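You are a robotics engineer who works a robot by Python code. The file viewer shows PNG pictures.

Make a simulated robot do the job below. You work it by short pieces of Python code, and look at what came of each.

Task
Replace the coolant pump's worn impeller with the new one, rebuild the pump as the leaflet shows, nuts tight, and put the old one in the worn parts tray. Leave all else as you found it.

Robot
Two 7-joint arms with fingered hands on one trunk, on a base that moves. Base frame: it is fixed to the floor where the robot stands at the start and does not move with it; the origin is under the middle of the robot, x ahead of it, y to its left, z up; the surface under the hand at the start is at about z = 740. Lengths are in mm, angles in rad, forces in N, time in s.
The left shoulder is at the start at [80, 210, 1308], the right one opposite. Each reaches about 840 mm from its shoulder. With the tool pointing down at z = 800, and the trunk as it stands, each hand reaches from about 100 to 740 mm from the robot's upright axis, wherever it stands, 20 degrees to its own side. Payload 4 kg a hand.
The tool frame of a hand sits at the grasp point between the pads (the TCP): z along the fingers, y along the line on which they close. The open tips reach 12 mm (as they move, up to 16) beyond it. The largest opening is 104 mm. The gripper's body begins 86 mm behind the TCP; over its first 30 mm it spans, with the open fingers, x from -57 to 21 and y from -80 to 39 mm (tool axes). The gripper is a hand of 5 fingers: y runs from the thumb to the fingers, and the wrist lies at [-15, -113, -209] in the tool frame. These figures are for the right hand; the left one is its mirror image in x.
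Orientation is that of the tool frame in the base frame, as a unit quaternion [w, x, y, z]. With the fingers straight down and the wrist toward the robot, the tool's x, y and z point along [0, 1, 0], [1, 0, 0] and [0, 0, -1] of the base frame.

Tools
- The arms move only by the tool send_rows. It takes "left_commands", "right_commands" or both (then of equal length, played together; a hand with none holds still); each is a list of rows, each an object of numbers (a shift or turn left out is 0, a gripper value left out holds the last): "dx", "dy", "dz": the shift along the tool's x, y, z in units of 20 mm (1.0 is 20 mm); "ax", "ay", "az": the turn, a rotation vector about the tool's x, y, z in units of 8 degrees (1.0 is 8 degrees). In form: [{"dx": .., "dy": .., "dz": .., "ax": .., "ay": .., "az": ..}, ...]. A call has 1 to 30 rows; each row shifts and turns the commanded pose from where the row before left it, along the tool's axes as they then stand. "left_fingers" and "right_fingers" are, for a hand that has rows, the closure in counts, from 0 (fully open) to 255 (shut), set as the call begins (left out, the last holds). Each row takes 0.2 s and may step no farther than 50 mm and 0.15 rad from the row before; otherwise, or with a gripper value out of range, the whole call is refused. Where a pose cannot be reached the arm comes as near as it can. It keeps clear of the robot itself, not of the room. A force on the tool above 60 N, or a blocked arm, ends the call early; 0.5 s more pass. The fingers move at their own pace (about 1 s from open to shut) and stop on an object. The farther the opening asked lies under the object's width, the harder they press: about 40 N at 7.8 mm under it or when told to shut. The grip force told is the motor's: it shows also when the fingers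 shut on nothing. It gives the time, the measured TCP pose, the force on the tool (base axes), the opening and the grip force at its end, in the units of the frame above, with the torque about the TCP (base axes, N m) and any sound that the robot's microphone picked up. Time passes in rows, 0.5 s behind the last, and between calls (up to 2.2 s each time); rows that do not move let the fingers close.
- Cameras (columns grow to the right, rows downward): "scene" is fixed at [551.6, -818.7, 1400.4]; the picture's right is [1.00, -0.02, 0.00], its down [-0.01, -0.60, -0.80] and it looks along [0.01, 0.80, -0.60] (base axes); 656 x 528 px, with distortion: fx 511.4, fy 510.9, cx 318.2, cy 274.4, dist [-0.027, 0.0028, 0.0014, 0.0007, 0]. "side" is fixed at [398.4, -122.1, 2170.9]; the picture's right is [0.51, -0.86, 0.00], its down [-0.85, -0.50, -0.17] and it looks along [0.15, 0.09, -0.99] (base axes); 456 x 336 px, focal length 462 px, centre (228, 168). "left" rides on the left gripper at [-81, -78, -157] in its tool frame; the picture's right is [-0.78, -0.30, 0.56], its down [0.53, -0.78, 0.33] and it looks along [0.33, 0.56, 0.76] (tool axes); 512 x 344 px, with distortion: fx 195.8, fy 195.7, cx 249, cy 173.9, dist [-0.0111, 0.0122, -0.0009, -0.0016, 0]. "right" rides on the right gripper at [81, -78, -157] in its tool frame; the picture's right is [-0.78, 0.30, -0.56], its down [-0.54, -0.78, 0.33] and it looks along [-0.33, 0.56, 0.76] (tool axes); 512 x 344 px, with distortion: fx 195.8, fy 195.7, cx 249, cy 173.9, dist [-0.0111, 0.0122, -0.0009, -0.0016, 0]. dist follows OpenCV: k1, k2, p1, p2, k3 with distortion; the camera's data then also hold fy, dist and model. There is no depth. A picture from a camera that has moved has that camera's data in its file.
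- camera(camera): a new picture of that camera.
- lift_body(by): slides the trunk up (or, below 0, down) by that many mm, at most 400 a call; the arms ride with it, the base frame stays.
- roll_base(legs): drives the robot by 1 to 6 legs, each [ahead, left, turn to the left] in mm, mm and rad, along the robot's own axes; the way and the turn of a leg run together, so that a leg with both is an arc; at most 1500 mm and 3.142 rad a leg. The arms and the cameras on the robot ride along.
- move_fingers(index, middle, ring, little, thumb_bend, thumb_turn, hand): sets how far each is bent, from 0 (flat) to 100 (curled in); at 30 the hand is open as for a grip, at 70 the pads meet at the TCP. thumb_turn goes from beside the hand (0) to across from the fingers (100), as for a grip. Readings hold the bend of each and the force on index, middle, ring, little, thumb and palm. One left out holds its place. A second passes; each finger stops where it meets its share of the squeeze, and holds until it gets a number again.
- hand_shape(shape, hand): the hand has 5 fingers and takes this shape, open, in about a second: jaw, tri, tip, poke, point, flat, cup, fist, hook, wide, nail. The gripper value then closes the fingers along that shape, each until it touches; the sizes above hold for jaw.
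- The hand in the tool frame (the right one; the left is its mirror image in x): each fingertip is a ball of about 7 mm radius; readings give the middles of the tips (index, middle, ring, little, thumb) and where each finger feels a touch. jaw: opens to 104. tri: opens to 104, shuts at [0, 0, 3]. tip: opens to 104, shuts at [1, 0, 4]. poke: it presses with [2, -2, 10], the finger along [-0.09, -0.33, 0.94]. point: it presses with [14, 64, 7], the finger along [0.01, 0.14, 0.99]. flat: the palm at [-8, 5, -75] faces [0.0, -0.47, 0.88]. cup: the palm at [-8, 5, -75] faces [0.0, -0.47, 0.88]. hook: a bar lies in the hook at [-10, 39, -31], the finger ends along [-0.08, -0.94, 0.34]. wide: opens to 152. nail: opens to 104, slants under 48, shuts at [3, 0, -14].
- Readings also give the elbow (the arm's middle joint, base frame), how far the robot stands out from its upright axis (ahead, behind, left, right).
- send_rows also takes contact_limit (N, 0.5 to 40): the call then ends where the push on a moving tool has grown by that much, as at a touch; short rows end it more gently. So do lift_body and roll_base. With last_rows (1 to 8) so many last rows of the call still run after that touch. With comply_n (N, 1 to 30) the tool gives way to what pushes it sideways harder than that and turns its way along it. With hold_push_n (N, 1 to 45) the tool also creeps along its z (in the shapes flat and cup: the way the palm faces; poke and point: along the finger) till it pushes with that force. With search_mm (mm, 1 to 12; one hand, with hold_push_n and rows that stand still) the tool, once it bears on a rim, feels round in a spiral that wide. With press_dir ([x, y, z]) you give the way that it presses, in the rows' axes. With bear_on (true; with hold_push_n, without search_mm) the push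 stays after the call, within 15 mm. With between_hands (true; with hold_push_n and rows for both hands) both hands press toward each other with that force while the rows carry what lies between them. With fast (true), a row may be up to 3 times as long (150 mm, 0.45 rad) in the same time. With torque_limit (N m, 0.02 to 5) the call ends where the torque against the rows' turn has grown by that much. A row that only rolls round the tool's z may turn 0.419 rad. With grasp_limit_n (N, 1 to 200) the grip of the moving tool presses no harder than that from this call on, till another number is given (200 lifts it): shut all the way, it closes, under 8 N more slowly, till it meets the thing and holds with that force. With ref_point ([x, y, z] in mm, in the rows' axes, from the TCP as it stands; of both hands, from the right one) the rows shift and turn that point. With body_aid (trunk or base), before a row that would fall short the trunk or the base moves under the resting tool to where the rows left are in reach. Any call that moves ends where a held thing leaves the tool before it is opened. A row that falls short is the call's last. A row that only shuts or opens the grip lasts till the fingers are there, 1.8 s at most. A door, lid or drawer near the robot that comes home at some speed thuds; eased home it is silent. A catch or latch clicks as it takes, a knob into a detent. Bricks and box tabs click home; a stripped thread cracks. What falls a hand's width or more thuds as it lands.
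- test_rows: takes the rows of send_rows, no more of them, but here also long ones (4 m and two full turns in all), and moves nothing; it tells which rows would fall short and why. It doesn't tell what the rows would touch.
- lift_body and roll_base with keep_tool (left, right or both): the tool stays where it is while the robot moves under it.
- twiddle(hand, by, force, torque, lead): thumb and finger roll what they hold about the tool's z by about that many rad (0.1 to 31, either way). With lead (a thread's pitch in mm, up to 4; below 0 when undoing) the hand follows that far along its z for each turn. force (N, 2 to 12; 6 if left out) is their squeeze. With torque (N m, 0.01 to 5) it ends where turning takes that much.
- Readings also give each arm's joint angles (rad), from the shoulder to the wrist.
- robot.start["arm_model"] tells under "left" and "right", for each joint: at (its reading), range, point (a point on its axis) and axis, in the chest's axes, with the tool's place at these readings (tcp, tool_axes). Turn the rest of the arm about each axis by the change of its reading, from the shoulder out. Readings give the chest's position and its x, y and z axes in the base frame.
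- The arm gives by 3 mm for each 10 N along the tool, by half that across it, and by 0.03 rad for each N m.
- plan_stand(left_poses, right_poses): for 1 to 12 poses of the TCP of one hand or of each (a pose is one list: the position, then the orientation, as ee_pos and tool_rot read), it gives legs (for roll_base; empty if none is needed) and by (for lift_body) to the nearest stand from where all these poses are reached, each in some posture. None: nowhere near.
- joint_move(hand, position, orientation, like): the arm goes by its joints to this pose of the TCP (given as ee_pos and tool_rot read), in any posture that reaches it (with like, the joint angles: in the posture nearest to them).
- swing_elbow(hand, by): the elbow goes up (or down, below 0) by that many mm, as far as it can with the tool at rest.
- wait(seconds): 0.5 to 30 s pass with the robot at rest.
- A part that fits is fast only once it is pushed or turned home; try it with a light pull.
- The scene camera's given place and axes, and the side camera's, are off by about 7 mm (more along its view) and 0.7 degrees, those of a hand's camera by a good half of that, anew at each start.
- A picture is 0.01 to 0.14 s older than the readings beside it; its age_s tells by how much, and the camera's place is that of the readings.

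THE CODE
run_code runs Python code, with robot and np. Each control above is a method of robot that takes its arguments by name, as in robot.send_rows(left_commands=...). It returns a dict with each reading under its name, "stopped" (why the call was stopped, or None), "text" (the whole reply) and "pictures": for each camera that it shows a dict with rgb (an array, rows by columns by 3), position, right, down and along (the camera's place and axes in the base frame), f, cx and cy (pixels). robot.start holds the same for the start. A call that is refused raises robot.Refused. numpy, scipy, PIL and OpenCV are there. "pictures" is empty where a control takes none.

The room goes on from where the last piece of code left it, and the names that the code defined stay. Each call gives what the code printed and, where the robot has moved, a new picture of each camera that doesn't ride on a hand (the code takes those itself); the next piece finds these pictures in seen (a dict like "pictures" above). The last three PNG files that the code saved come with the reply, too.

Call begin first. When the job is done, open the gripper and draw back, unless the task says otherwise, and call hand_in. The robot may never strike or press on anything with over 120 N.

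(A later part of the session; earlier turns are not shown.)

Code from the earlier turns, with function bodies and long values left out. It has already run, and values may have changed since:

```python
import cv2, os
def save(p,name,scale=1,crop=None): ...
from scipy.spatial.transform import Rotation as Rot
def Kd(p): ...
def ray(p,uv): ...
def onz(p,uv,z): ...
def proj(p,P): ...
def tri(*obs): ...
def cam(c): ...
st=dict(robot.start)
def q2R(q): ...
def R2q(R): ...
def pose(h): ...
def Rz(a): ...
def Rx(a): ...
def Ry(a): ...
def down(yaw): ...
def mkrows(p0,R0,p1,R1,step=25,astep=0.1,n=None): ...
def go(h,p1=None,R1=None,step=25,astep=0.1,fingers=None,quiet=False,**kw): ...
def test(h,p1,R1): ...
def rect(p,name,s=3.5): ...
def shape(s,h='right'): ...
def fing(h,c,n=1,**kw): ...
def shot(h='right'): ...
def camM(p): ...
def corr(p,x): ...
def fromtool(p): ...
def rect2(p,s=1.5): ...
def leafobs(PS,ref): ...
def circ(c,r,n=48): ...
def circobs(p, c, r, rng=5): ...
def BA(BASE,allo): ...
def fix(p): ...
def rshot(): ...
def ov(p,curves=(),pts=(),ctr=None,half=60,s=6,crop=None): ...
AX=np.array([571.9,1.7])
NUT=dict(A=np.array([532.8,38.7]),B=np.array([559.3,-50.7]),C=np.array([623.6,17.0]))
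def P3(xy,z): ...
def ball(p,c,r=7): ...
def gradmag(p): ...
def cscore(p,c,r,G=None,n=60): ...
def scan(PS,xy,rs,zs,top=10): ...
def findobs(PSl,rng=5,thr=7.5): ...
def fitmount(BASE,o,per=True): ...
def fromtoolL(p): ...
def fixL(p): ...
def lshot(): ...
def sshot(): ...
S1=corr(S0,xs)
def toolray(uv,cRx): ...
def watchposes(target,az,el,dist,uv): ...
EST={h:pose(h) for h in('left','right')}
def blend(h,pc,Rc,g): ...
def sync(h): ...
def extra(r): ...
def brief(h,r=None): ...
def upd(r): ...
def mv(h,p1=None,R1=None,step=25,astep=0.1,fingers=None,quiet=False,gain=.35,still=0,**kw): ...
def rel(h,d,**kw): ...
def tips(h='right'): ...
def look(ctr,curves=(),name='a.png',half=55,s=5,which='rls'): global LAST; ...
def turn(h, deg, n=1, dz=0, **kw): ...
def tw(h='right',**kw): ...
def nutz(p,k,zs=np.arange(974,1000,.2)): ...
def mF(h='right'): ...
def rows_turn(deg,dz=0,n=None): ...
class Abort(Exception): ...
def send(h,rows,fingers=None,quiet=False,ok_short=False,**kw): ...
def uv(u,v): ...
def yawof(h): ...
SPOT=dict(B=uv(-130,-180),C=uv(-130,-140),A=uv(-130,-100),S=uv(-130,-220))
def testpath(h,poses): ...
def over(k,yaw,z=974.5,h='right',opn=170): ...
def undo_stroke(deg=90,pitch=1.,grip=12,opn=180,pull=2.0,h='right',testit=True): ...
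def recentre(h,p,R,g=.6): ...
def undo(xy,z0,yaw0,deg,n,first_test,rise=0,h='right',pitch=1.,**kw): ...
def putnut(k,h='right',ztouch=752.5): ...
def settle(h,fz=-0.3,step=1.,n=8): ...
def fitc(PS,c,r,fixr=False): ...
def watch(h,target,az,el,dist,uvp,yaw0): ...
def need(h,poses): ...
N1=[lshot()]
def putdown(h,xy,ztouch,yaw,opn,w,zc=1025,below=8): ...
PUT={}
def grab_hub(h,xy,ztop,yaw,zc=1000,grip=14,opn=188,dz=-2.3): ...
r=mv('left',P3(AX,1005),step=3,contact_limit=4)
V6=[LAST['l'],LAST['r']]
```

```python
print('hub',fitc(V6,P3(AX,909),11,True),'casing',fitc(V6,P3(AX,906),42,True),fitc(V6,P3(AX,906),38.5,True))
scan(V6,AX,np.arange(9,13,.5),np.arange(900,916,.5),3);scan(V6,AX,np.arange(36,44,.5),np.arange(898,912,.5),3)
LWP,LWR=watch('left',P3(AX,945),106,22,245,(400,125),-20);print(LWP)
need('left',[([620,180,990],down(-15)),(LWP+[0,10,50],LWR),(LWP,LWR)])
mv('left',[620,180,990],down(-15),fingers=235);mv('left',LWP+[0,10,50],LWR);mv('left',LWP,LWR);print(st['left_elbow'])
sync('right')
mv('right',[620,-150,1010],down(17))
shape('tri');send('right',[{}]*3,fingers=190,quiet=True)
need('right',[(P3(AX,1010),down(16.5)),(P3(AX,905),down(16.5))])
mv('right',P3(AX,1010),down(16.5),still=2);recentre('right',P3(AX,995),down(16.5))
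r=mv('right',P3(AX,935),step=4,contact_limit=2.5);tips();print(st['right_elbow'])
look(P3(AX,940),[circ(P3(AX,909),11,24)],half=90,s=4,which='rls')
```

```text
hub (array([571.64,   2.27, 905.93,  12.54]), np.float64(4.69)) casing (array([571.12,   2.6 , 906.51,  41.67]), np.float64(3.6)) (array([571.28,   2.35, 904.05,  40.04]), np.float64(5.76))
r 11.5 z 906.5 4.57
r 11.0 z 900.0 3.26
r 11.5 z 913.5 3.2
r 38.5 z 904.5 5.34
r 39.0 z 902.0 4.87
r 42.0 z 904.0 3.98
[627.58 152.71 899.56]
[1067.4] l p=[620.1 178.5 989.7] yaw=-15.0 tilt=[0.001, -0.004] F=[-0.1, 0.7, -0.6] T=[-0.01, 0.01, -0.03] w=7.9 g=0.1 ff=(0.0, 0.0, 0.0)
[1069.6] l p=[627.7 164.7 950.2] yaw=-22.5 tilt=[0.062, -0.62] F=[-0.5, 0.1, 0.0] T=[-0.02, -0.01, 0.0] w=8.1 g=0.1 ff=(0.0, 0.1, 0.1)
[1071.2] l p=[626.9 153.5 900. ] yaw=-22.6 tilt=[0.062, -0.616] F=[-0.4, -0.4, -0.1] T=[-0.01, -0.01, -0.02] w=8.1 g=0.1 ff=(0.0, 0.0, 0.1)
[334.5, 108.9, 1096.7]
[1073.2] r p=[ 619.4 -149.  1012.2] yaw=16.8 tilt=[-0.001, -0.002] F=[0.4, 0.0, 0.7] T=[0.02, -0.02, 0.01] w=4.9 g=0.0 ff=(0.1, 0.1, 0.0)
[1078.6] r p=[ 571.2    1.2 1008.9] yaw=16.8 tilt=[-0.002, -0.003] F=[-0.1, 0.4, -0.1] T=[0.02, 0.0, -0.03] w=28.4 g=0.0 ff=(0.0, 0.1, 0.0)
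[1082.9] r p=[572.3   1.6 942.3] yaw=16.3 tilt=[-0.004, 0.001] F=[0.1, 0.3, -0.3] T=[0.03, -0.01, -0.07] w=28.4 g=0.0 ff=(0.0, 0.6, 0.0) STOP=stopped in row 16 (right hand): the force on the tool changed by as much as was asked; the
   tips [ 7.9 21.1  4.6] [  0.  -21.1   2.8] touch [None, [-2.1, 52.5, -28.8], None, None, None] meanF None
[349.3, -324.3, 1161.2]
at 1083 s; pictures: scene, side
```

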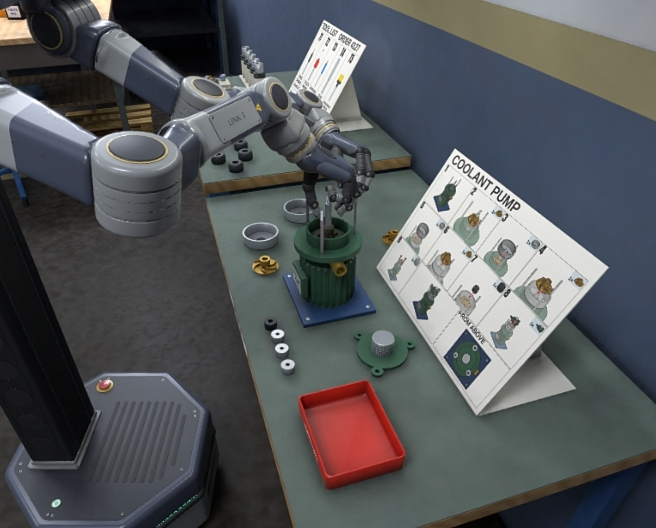

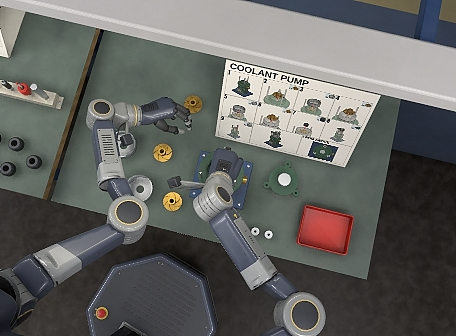

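```python
rel('right',[0,0,12],step=4)
mv('right',P3(AX,954),down(5),fingers=193,still=2)
recentre('right',P3(AX,952),down(5))
r=mv('right',P3(AX,920),step=2.5,contact_limit=2);tips()
look(P3(AX,935),[circ(P3(AX,906.5),11,24)],half=90,s=4,which='rls',name='d.png')
```

```text
[1083.8] r p=[572.1   1.2 953.4] yaw=16.3 tilt=[-0.004, 0.001] F=[-0.7, -0.6, -0.2] T=[0.0, 0.0, 0.03] w=28.4 g=0.1 ff=(0.0, 0.1, 0.0)
[1084.7] r p=[573.1   2.1 955.5] yaw=4.9 tilt=[0.01, -0.001] F=[0.2, -0.5, 0.0] T=[-0.02, 0.0, -0.03] w=26.7 g=0.1 ff=(0.0, 0.0, 0.2)
[1088.5] r p=[572.4   2.4 918.4] yaw=4.8 tilt=[-0.0, 0.003] F=[0.0, -0.2, -0.3] T=[0.0, -0.02, -0.01] w=27.0 g=0.2 ff=(0.0, 0.1, 0.0)
   tips [ 8.2 20.4  4.1] [  0.  -20.5   2.7] touch None meanF None
at 1088 s; pictures: scene, side
```

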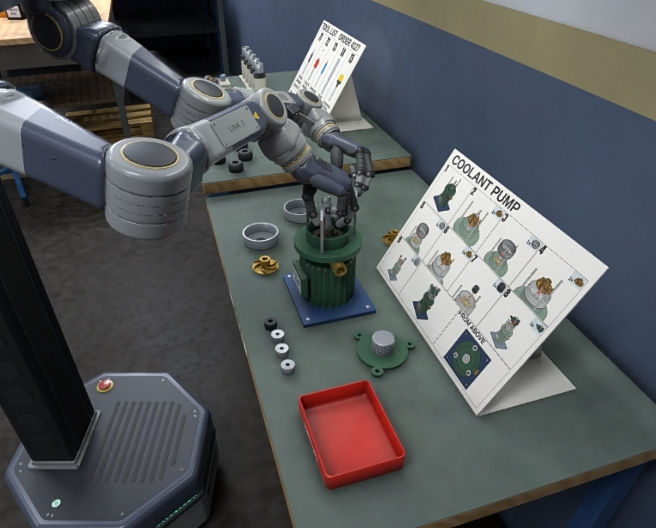

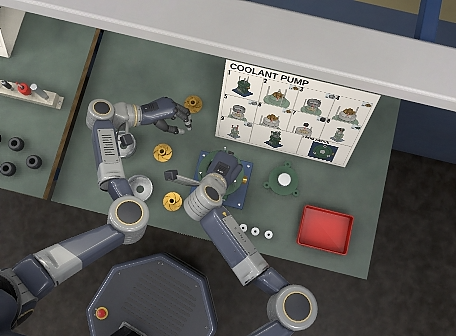

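```python
r=mv('right',P3(AX,904.5),step=1.5,contact_limit=2);tips()
look(P3(AX,935),[circ(P3(AX,906.5),11,24)],half=100,s=4,which='rl',name='a.png')
```

```text
[1090.8] r p=[572.5   2.6 905.5] yaw=4.8 tilt=[0.001, 0.001] F=[-0.7, -0.2, 0.5] T=[-0.01, -0.02, -0.02] w=27.0 g=0.0 ff=(0.0, 0.8, 0.1)
   tips [ 8.2 20.4  4.1] [  0.  -20.5   2.7] touch [None, [-10.1, 38.1, 1.4], None, None, None] meanF None
at 1091 s; pictures: scene, side, a.png
```

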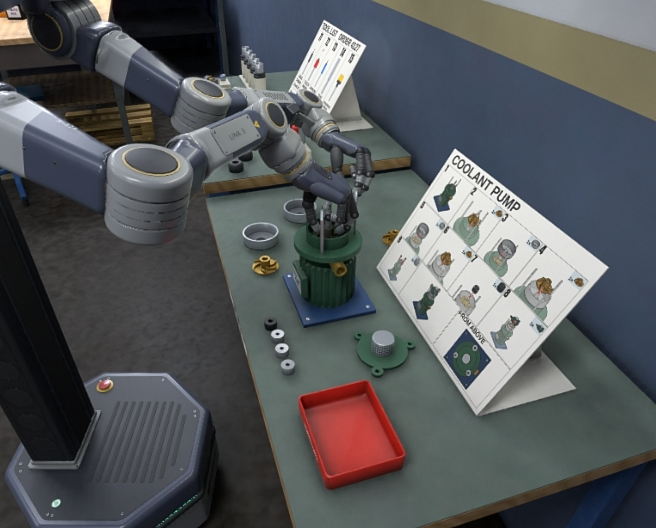

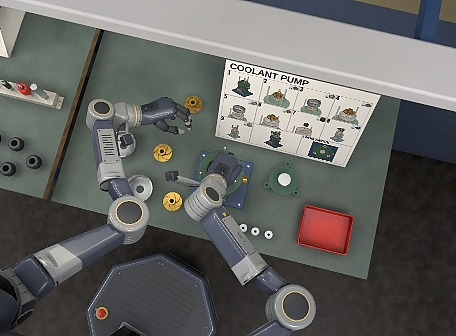

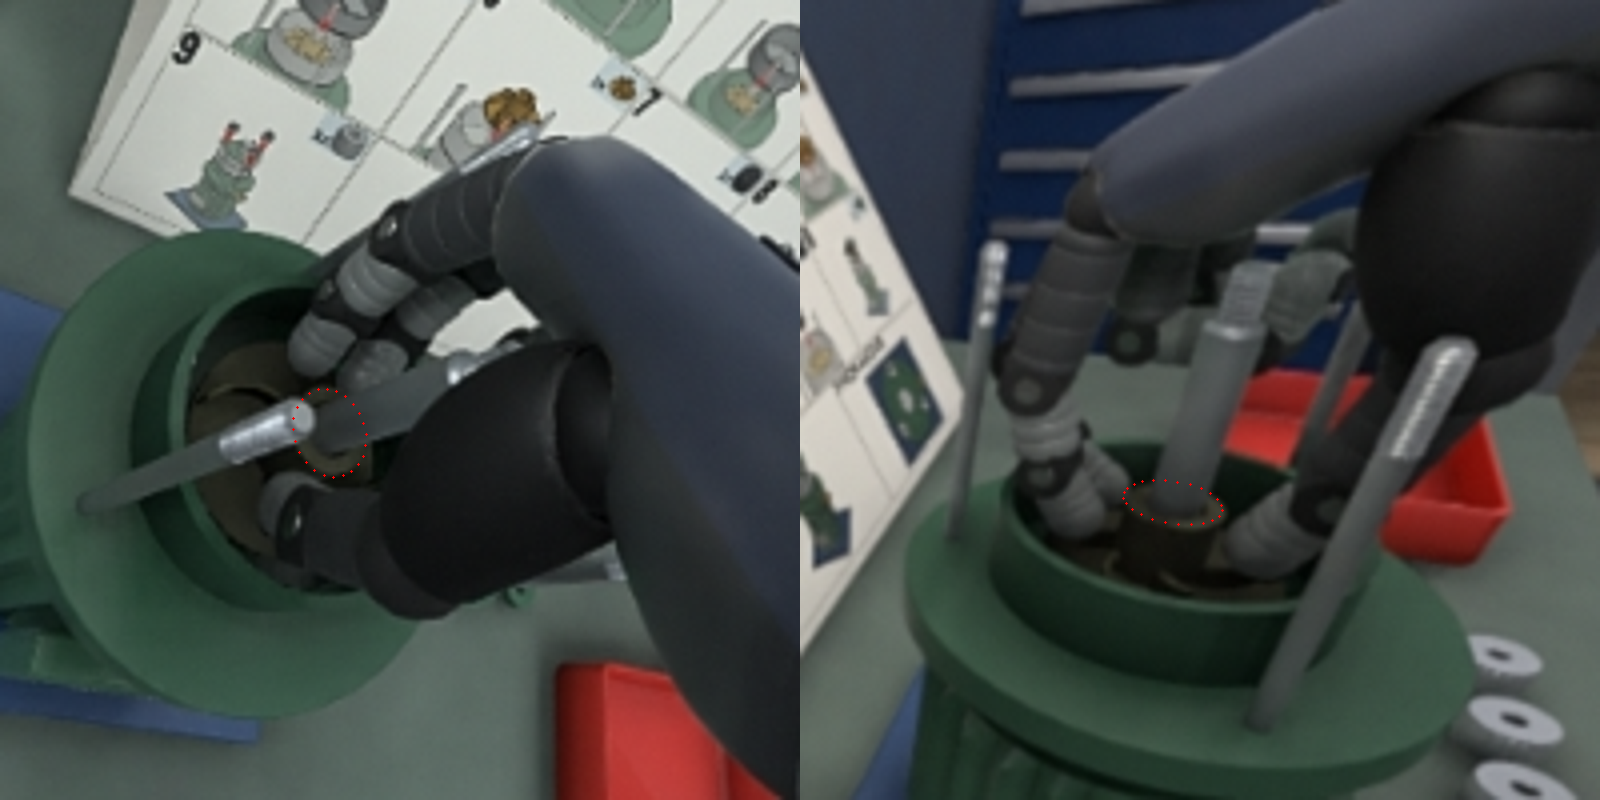

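```python
send('right',[{}]*9,fingers=255,grasp_limit_n=14);tips();print(st['right_fingertips'][1],mF())
G1=pose('right')
for i in range(2):
    rel('right',[0,0,3],still=3);print(mF())
    if mF()[2]<-6: raise Abort('stuck')
r=mv('right',P3(EST['right'][0],955),step=3,contact_limit=4)
if r['stopped']: raise Abort('x')
look(P3(AX,945),half=100,s=4,which='rl',name='b.png')
r=mv('right',P3(EST['right'][0],1000),step=3,contact_limit=4)
if r['stopped']: raise Abort('x')
mv('right',P3(AX,1020),still=2)
look(P3(AX,960),half=100,s=4,which='rl',name='a.png')
```

```text
[1093.5] r p=[572.6   3.  905. ] yaw=4.9 tilt=[-0.001, 0.001] F=[-0.4, 0.8, 0.2] T=[0.02, 0.0, 0.01] w=13.9 g=13.8 ff=(4.9, 6.4, 11.4)
   tips [ 9.  10.7  3.3] [  0.1 -15.5   3.3] touch [[6.7, 6.6, 2.9], [-7.6, 9.2, 4.1], None, None, [-0.8, -9.5, 2.7]] meanF None
[-8.6, 14.2, 4.4] [ 0.01  0.15 -0.09]
[1094.5] r p=[572.6   2.9 906.1] yaw=4.9 tilt=[-0.001, 0.001] F=[-0.3, 1.7, -0.7] T=[-0.01, -0.01, 0.02] w=13.8 g=13.7 ff=(5.5, 7.1, 12.1)
[ 0.17  1.5  -0.42]
[1095.4] r p=[573.    3.1 909.6] yaw=4.9 tilt=[-0.001, 0.001] F=[-0.4, 2.0, -1.5] T=[0.03, -0.02, 0.0] w=13.8 g=13.9 ff=(5.7, 6.9, 11.7)
[ 0.    2.48 -2.09]
[1098.7] r p=[572.2   2.3 953.5] yaw=4.9 tilt=[-0.001, 0.001] F=[-0.2, 1.3, -1.7] T=[0.02, -0.02, 0.01] w=13.0 g=14.2 ff=(4.5, 7.5, 11.8)
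[1102.2] r p=[571.4   2.  998.7] yaw=4.8 tilt=[0.001, 0.001] F=[0.4, -0.3, -0.3] T=[-0.01, 0.01, 0.0] w=13.3 g=14.3 ff=(3.9, 9.2, 12.5)
[1103.1] r p=[ 571.     0.9 1020.9] yaw=4.9 tilt=[-0.001, 0.001] F=[-0.5, -0.1, -0.7] T=[-0.02, -0.01, 0.0] w=13.3 g=13.6 ff=(3.9, 9.2, 12.4)
at 1103 s; pictures: scene, side, b.png, a.png
```

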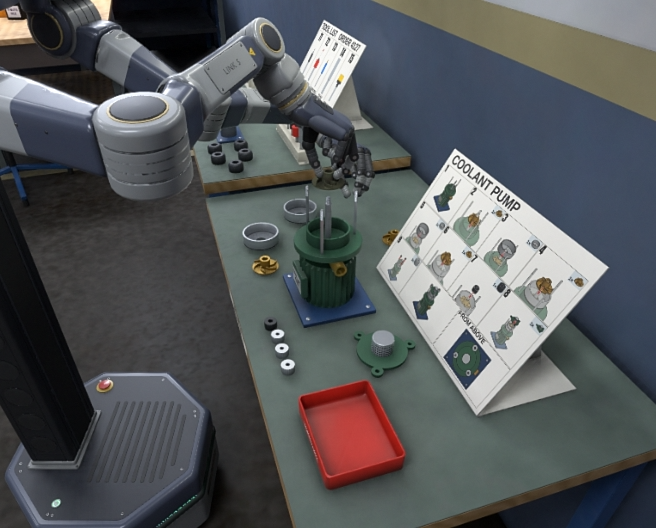

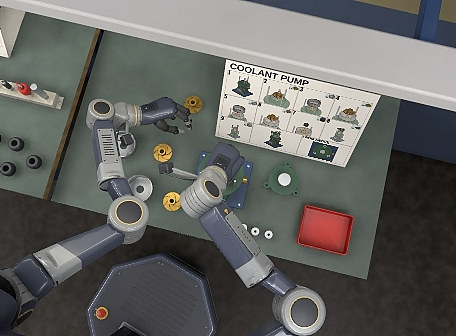

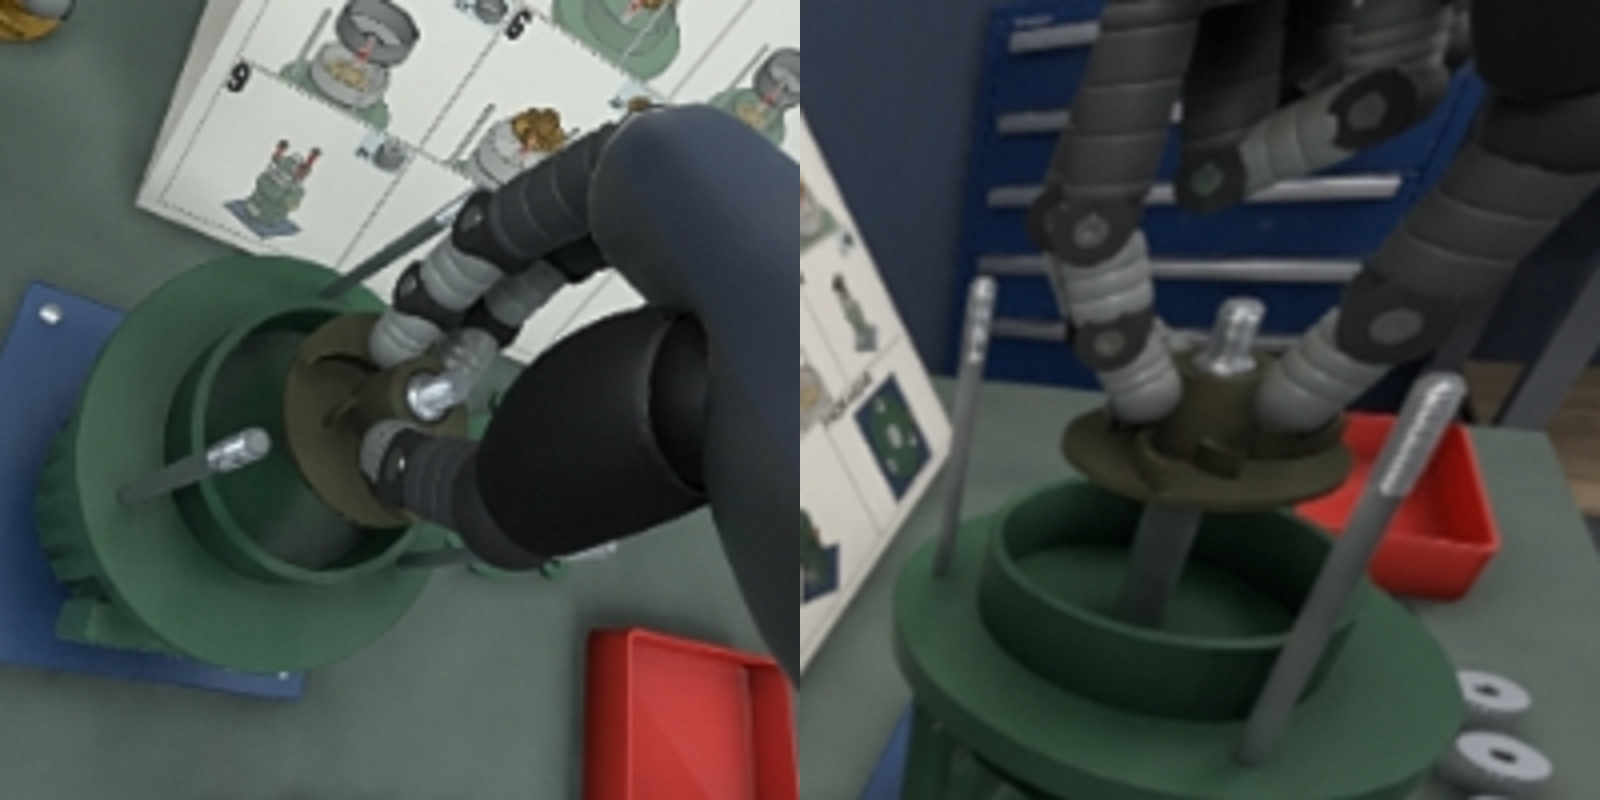

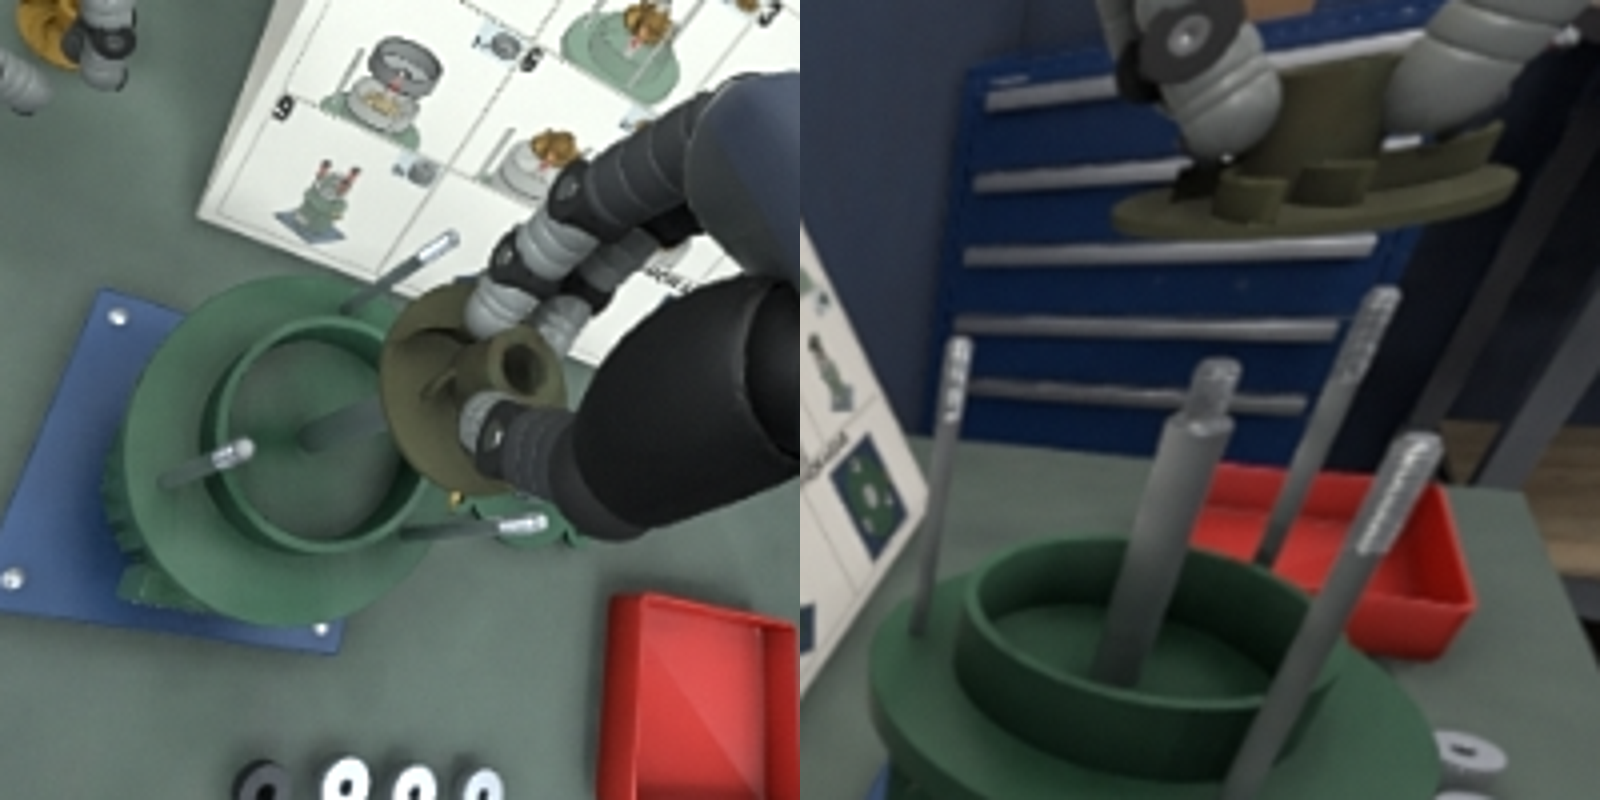

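```python
need('right',[([540,-250,1000],down(17)),([470,-420,880],down(17))])
mv('right',[540,-250,1010],down(17),step=18)
mv('right',[470,-420,880],down(17),step=18,still=2)
T1=rshot();save(T1,'a.png',3)
for z in (765,775,785):
    print(z,[onz(S1,q,z)[:2].round() for q in [(299,397),(368,380),(405,457),(328,481)]])
```

```text
[1106.8] r p=[ 541.  -251.5 1009.7] yaw=17.5 tilt=[-0.001, -0.002] F=[-0.9, -0.6, -1.2] T=[-0.01, 0.01, 0.0] w=13.6 g=14.0 ff=(4.9, 8.9, 11.9)
[1110.2] r p=[ 469.6 -421.3  878.5] yaw=17.2 tilt=[-0.003, 0.002] F=[0.0, -0.1, -0.9] T=[-0.01, 0.01, 0.02] w=13.7 g=14.1 ff=(2.9, 9.1, 11.5)
765 [array([ 521., -287.]), array([ 634., -252.]), array([ 674., -397.]), array([ 563., -433.])]
775 [array([ 521., -295.]), array([ 632., -261.]), array([ 672., -404.]), array([ 563., -439.])]
785 [array([ 521., -303.]), array([ 631., -270.]), array([ 670., -410.]), array([ 563., -445.])]
at 1110 s; pictures: scene, side, a.png
```

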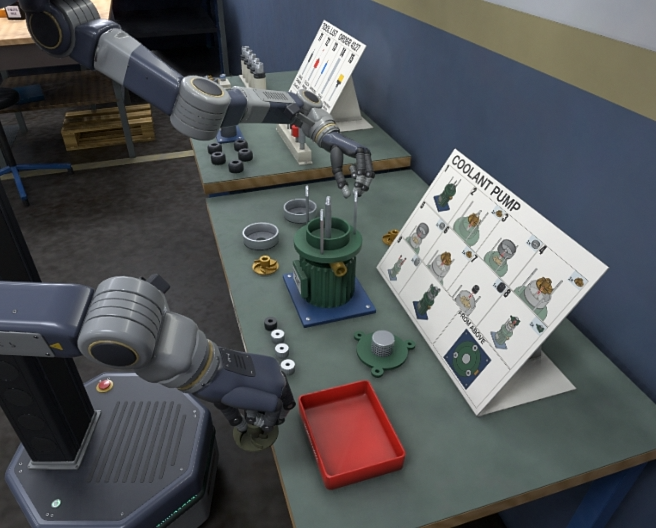

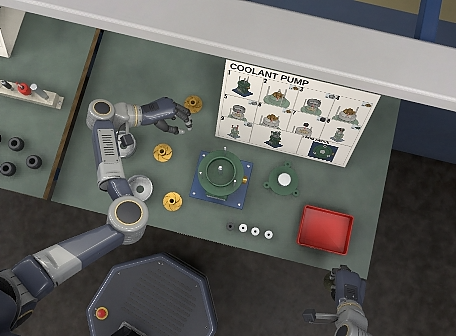

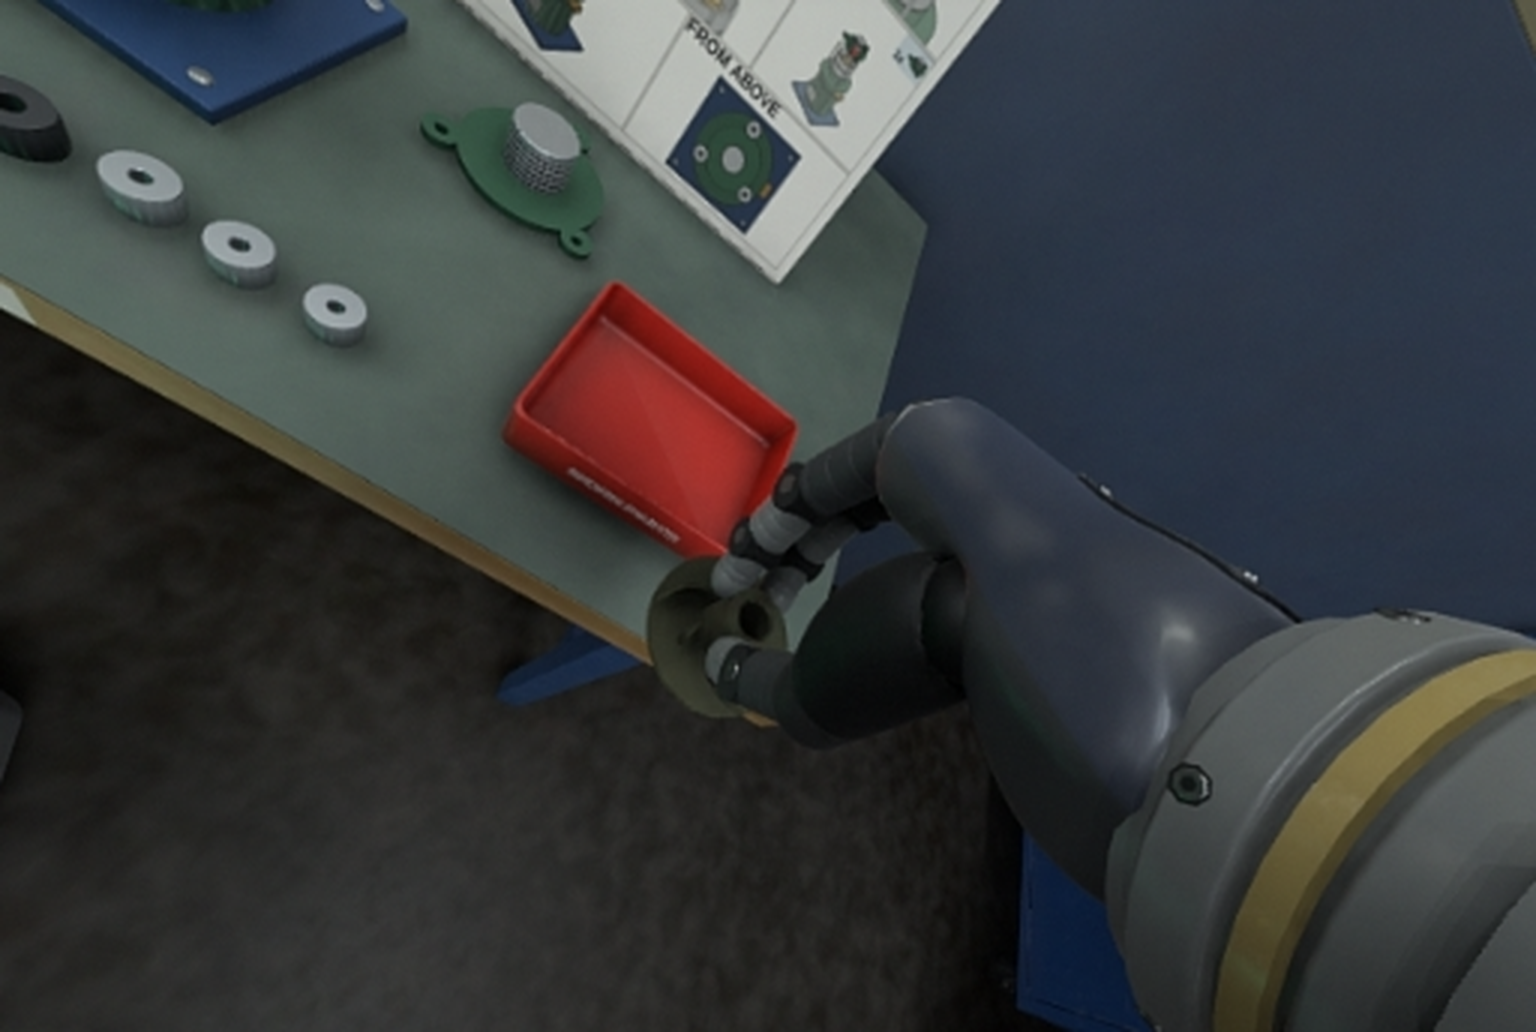

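```python
print(tri((S1,(299,397)),(T1,(171.5,135))),tri((S1,(368,380)),(T1,(205,94))),tri((S1,(405,457)),(T1,(265.5,141))))
SPOT['tray']=np.array([598.,-345.])
mv('right',P3(SPOT['tray'],880),step=18,quiet=True)
PUT['W']=putdown('right',SPOT['tray'],767,17,175,0.9,zc=860)
look(P3(SPOT['tray'],750),half=100,s=4,which='rs')
```

```text
(array([ 521.13, -295.13,  775.4 ]), array([0.21, 0.21])) (array([ 631.75, -262.65,  774.25]), array([1.71, 1.71])) (array([ 672.72, -402.32,  774.17]), array([0.68, 0.68]))
[1118.7] r p=[ 598.9 -345.8  767.8] yaw=17.2 tilt=[-0.003, 0.002] F=[0.1, 0.1, 0.7] T=[0.0, -0.01, 0.04] w=13.7 g=14.1 ff=(3.5, 8.5, 11.4) STOP=stopped in row 14 (right hand): the force on the tool changed by as much as was asked; the
[203.9, -429.8, 1061.3]
  F [-0.52  0.04  0.85]
at 1124 s; pictures: scene, side, a.png
```

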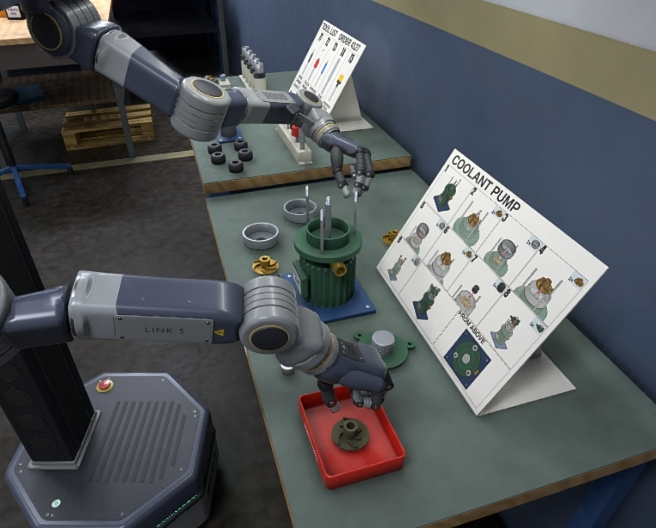

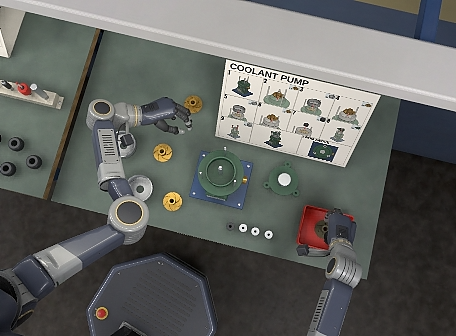

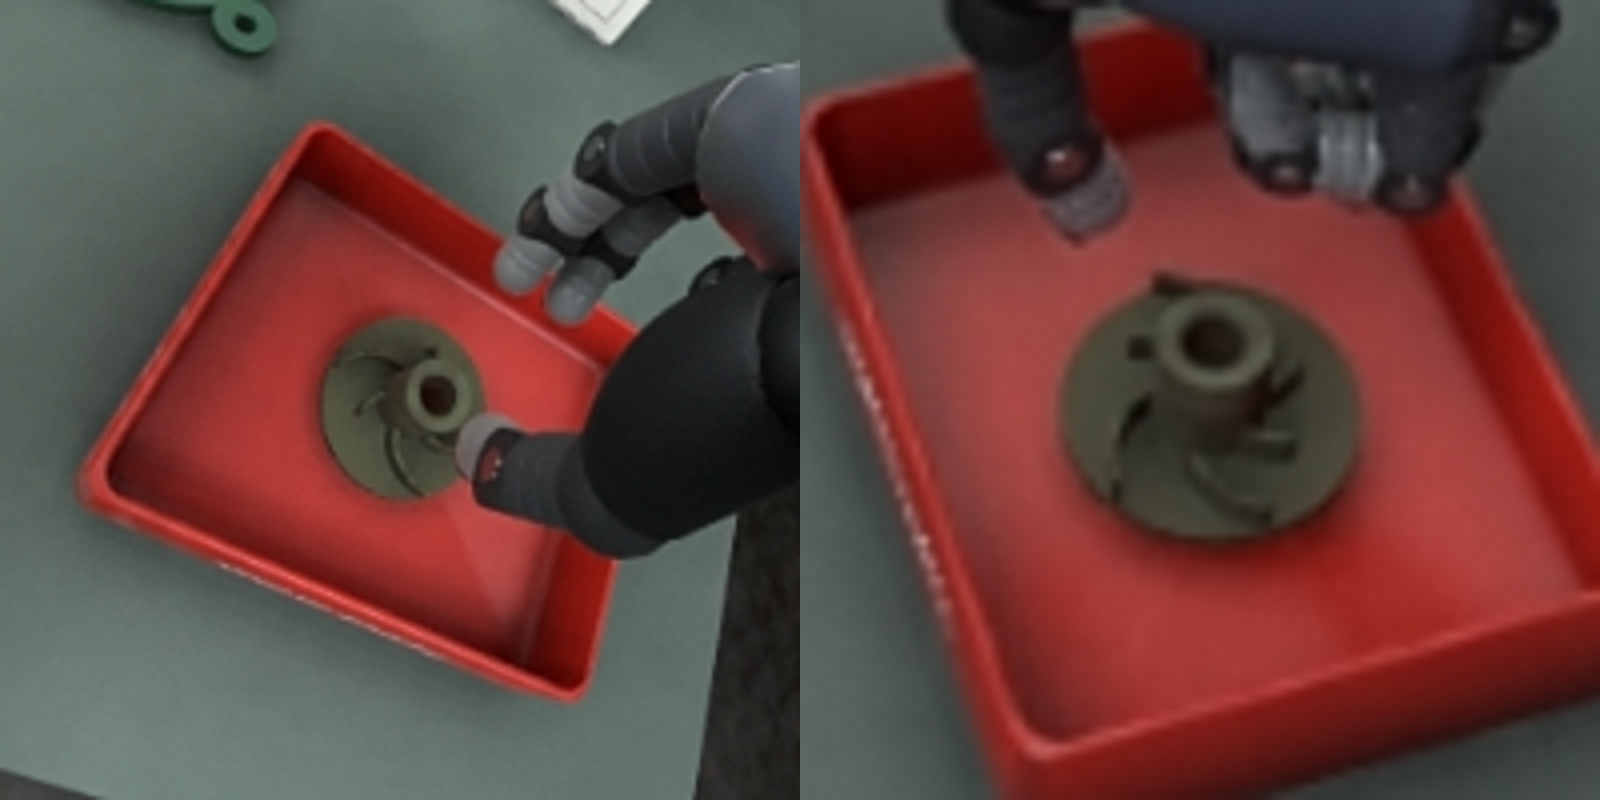

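```python
mv('right',P3(SPOT['tray'],950),quiet=True,fingers=235)
RWP,RWR=watch('right',P3(AX,945),-122,18,235,(105,125),15);print(RWP,RWR[:,2],RWP+RWR@[-15,-113,-209])
need('right',[(RWP+[0,-10,70],RWR),(RWP,RWR)])
mv('right',RWP+[0,-10,70],RWR);mv('right',RWP,RWR);print(st['right_elbow'])
def locate(PS,xy0,circles,rng=5):
    Gs=[gradmag(p) for p in PS];best=(0,None);c=np.array(xy0,float)
    for step,n in((1.,rng),(.25,3)):
        for dx in np.arange(-n,n+1)*step:
            for dy in np.arange(-n,n+1)*step:
                s=np.mean([cscore(p,P3(c+[dx,dy],z),r,G) for p,G in zip(PS,Gs) for r,z in circles])
                if s>best[0]:best=(s,c+[dx,dy])
        c=best[1]
    return c
IMPC=[(11,766.5),(6.5,766.5),(29,743.5)]
xy=locate(N1,[736,204],IMPC);print(xy)
sync('left')
need('left',[([650,210,930],down(0)),(P3(xy,830),down(0)),(P3(xy,762),down(0))])
mv('left',[650,210,930],down(0),fingers=180);mv('left',P3(xy,830),down(0),still=2)
p=lshot();xy2=locate([p],xy,IMPC);print(xy2);SPOT['N']=(xy+xy2)/2
save(ov(p,[circ(P3(SPOT['N'],z),r) for r,z in IMPC],ctr=P3(xy,760),half=50,s=8),'a.png');save(rshot(),'b.png',2)
```

```text
[ 604.61 -147.71  903.55] [ 0.32  0.58 -0.75] [ 448.79 -301.45  997.15]
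[1128.2] r p=[ 605.  -156.   972.1] yaw=12.8 tilt=[0.32, 0.577] F=[-0.6, 0.2, -0.3] T=[-0.01, -0.01, 0.0] w=8.6 g=0.0 ff=(0.0, 0.0, 0.0)
[1129.3] r p=[ 605.1 -148.2  903.2] yaw=12.8 tilt=[0.32, 0.577] F=[0.0, -0.4, 0.0] T=[-0.01, 0.03, 0.02] w=8.6 g=0.2 ff=(0.0, 0.0, 0.0)
[155.3, -379.9, 987.9]
[736.75 204.5 ]
[1132.0] l p=[649.7 209.7 929.6] yaw=-0.2 tilt=[0.003, -0.003] F=[-0.9, 0.2, 0.0] T=[0.01, -0.01, 0.0] w=30.2 g=0.0 ff=(0.1, 0.0, 0.1)
[1133.9] l p=[736.9 203.2 828.6] yaw=0.2 tilt=[0.0, -0.003] F=[0.1, 0.3, -0.1] T=[-0.01, 0.0, -0.01] w=30.2 g=0.1 ff=(0.0, 0.1, 0.1)
[736.5 204.5]
at 1134 s; pictures: scene, side, a.png, b.png
```

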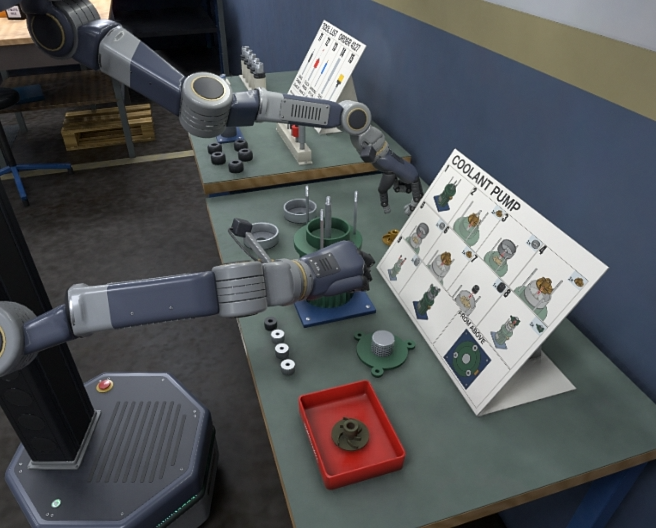

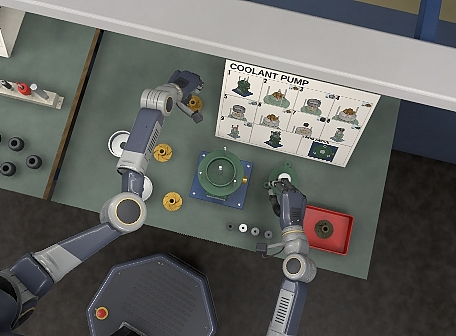

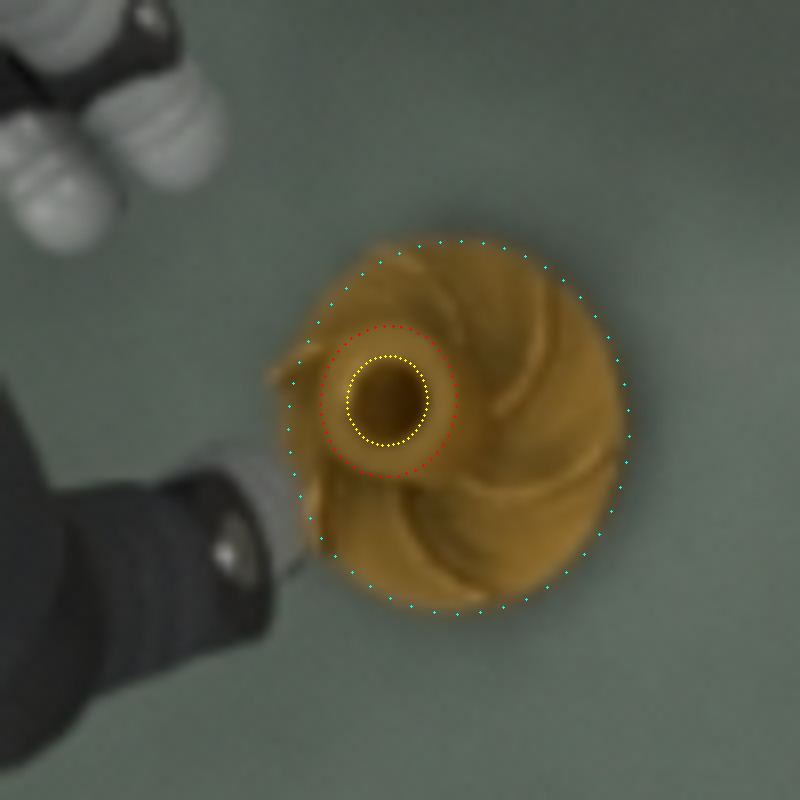

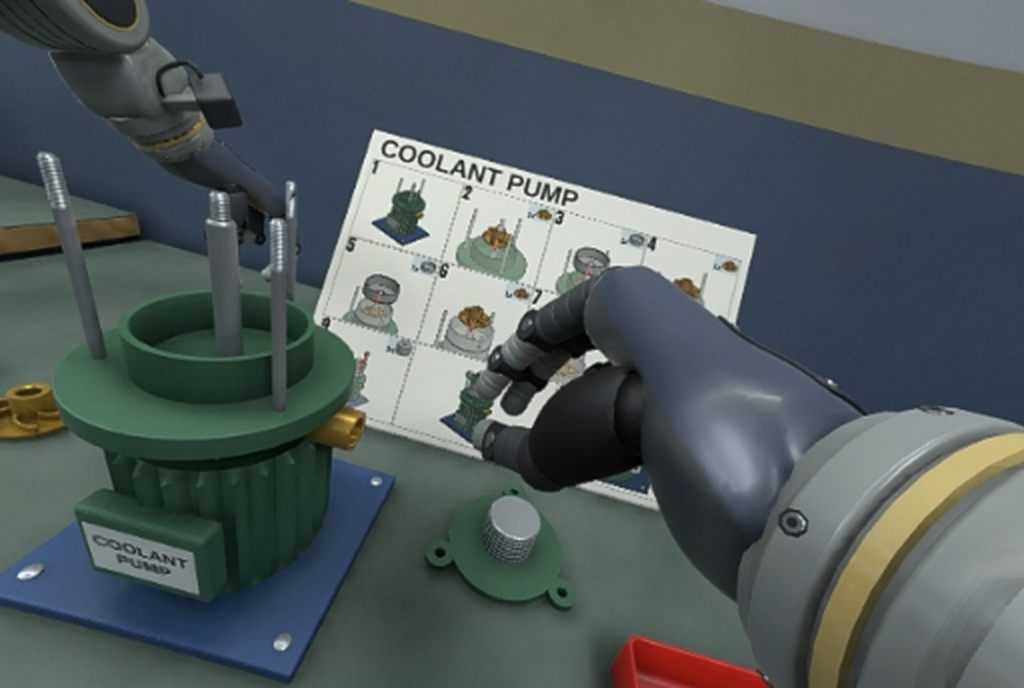

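```python
GN=grab_hub('left',SPOT['N'],766.5,0,zc=815,dz=-1.8)
send('left',[{}]*4,quiet=True)
rel('left',[0,0,10],step=2.5,still=2);print(mF('left'))
rel('left',[0,0,50],step=10,quiet=True)
mv('left',[660,190,1010],step=18,quiet=True)
mv('left',P3(AX,1005),down(28),step=15,still=3)
def fitpose(PS,c0,circles,tilt0=(0,0)):
    # circles: (r, height relative to c0 along the part's axis)
    from scipy.optimize import minimize
    Gs=[gradmag(p) for p in PS]
    def curves(x):
        Rt=Rot.from_rotvec([np.radians(x[3]),np.radians(x[4]),0]).as_matrix()
        return [x[:3]+circ([0,0,dz],r,60)@Rt.T for r,dz in circles]
    def sc(p,G,cv):
        gx,gy=G;u=proj(p,cv);t=np.roll(u,-1,0)-np.roll(u,1,0);nn=np.stack([t[:,1],-t[:,0]],1);nn/=np.linalg.norm(nn,axis=1)[:,None]+1e-9
        m=u.astype(np.float32)[None]
        a=cv2.remap(gx,m[...,0],m[...,1],cv2.INTER_LINEAR)[0];b=cv2.remap(gy,m[...,0],m[...,1],cv2.INTER_LINEAR)[0]
        return np.sqrt(np.linalg.norm(a*nn[:,:1]+b*nn[:,1:],axis=1)).mean()
    f=lambda x:-np.mean([sc(p,G,cv) for p,G in zip(PS,Gs) for cv in curves(x)])
    rs=[];rg=np.random.default_rng(0)
    for i in range(10):
        x0=np.r_[c0,tilt0]+(rg.normal(size=5)*[1.2,1.2,1.2,2.5,2.5] if i else 0)
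        s=minimize(f,x0,method='Nelder-Mead',options=dict(initial_simplex=np.vstack([x0,x0+np.diag([1,1,1,2,2.])]),xatol=.05,fatol=.002));rs.append((s.fun,s.x))
    rs.sort(key=lambda a:a[0])
    for r_ in rs[:3]:print('  fit',round(-r_[0],2),r_[1])
    return rs[0][1],curves(rs[0][1])
IMPR=[(11,26),(6.5,26),(29,2.5),(29,0)]
def seeheld(h,dzb,model,half=60,s=7,ws='lr'):
    PSs=[{'l':lshot,'r':rshot}[w]() for w in ws]
    c0=EST[h][0]+[0,0,dzb]
    x,cv=fitpose(PSs,c0,model)
    save(np.hstack([ov(p,cv,ctr=c0,half=half,s=s) for p in PSs]),'a.png');return x,PSs
x,_=seeheld('left',-24.5,IMPR)
```

```text
[1137.8] l p=[735.1 205.1 780.8] yaw=-0.2 tilt=[-0.001, -0.001] F=[-0.5, 1.1, 0.1] T=[-0.01, -0.02, 0.01] w=26.8 g=0.0 ff=(0.0, 0.0, 0.0)
[1141.7] l p=[736.9 204.7 765.3] yaw=-0.2 tilt=[-0.001, -0.001] F=[0.4, 0.6, -0.7] T=[0.0, 0.01, -0.03] w=26.8 g=0.0 ff=(0.1, 0.0, 0.0)
[1144.1] l p=[737.6 202.6 764.2] yaw=-0.2 tilt=[-0.001, -0.001] F=[-0.2, -0.4, 0.5] T=[-0.02, 0.0, -0.05] w=15.1 g=14.0 ff=(5.7, 7.1, 12.0)
   tips [-9.3 11.   3.2] [  0.2 -14.7   2. ] touch [[-6.1, 7.9, 3.3], [5.8, 10.5, 4.1], None, None, [1.1, -10.2, 2.6]] meanF None
  mid [8.2, 14.0, 4.1] [ 0.16 -0.05 -0.04]
[1146.3] l p=[737.2 203.1 774. ] yaw=-0.2 tilt=[-0.001, -0.001] F=[0.8, 0.6, -1.0] T=[0.03, 0.0, 0.0] w=14.8 g=14.3 ff=(6.0, 6.5, 11.7)
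[-0.34  0.21 -1.24]
[1154.7] l p=[ 573.5    2.1 1004.3] yaw=28.0 tilt=[0.001, -0.003] F=[-0.5, 0.7, -1.1] T=[-0.03, -0.03, -0.02] w=14.8 g=14.4 ff=(5.9, 7.3, 11.7)
  fit 3.6 [572.4    2.7  980.16   0.13   5.24]
  fit 3.6 [572.42   2.73 980.17  -0.2    5.44]
  fit 3.59 [572.35   2.61 980.19  -0.21   5.43]
at 1155 s; pictures: scene, side, a.png
```

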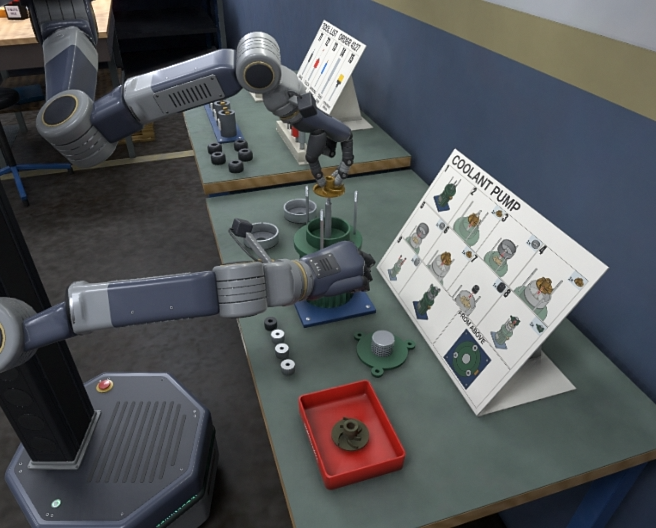

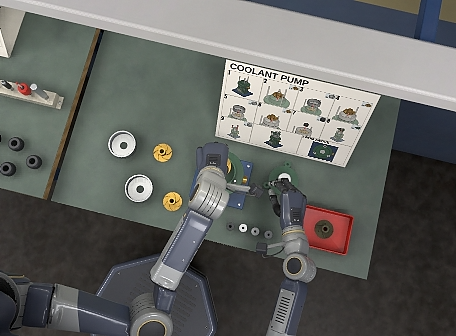

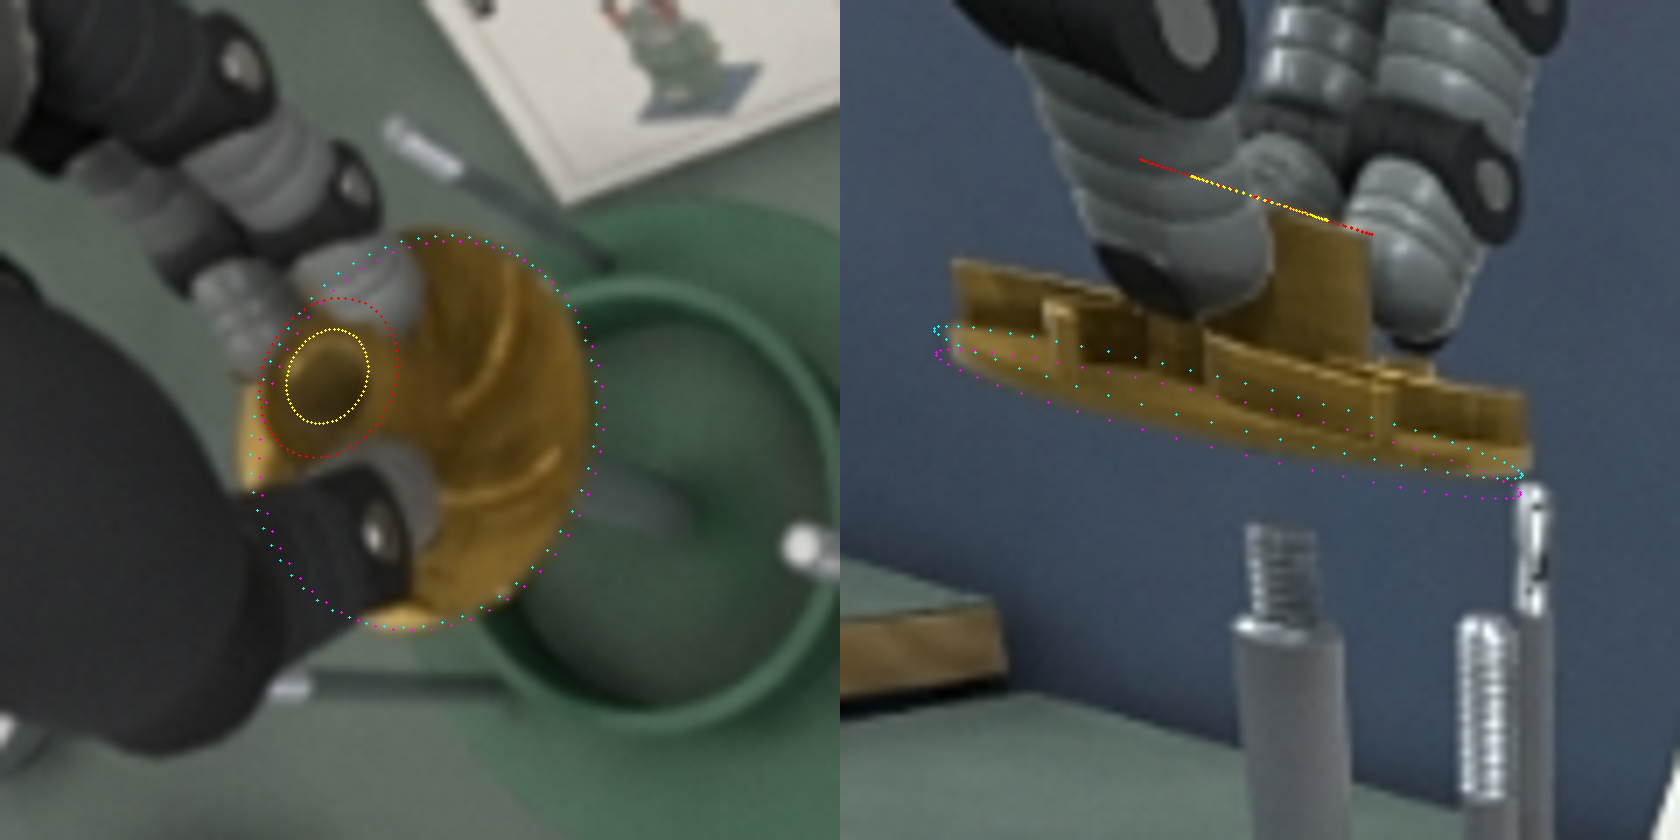

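```python
def vline(xy,z0,z1,n=20): return np.array([P3(xy,z) for z in np.linspace(z0,z1,n)])
PL,PR=_
static=[circ(P3(AX,969),3.7,16),circ(P3(AX,958),5.7,24),circ(P3(AX,904.5),42),circ(P3(AX,904.5),38.5)]+[circ(P3(NUT[k],972),3,12) for k in 'ABC']
lev=[circ([572.4,2.7,980.5+dz],r) for r,dz in IMPR]
save(ov(PR,static[:2]+lev+static[2:],ctr=P3(AX,960),half=85,s=6),'a.png')
save(ov(PL,static[:2]+lev+static[2:],ctr=P3(AX,950),half=75,s=7),'b.png')
```

```text
at 1155 s; pictures: a.png, b.png
```

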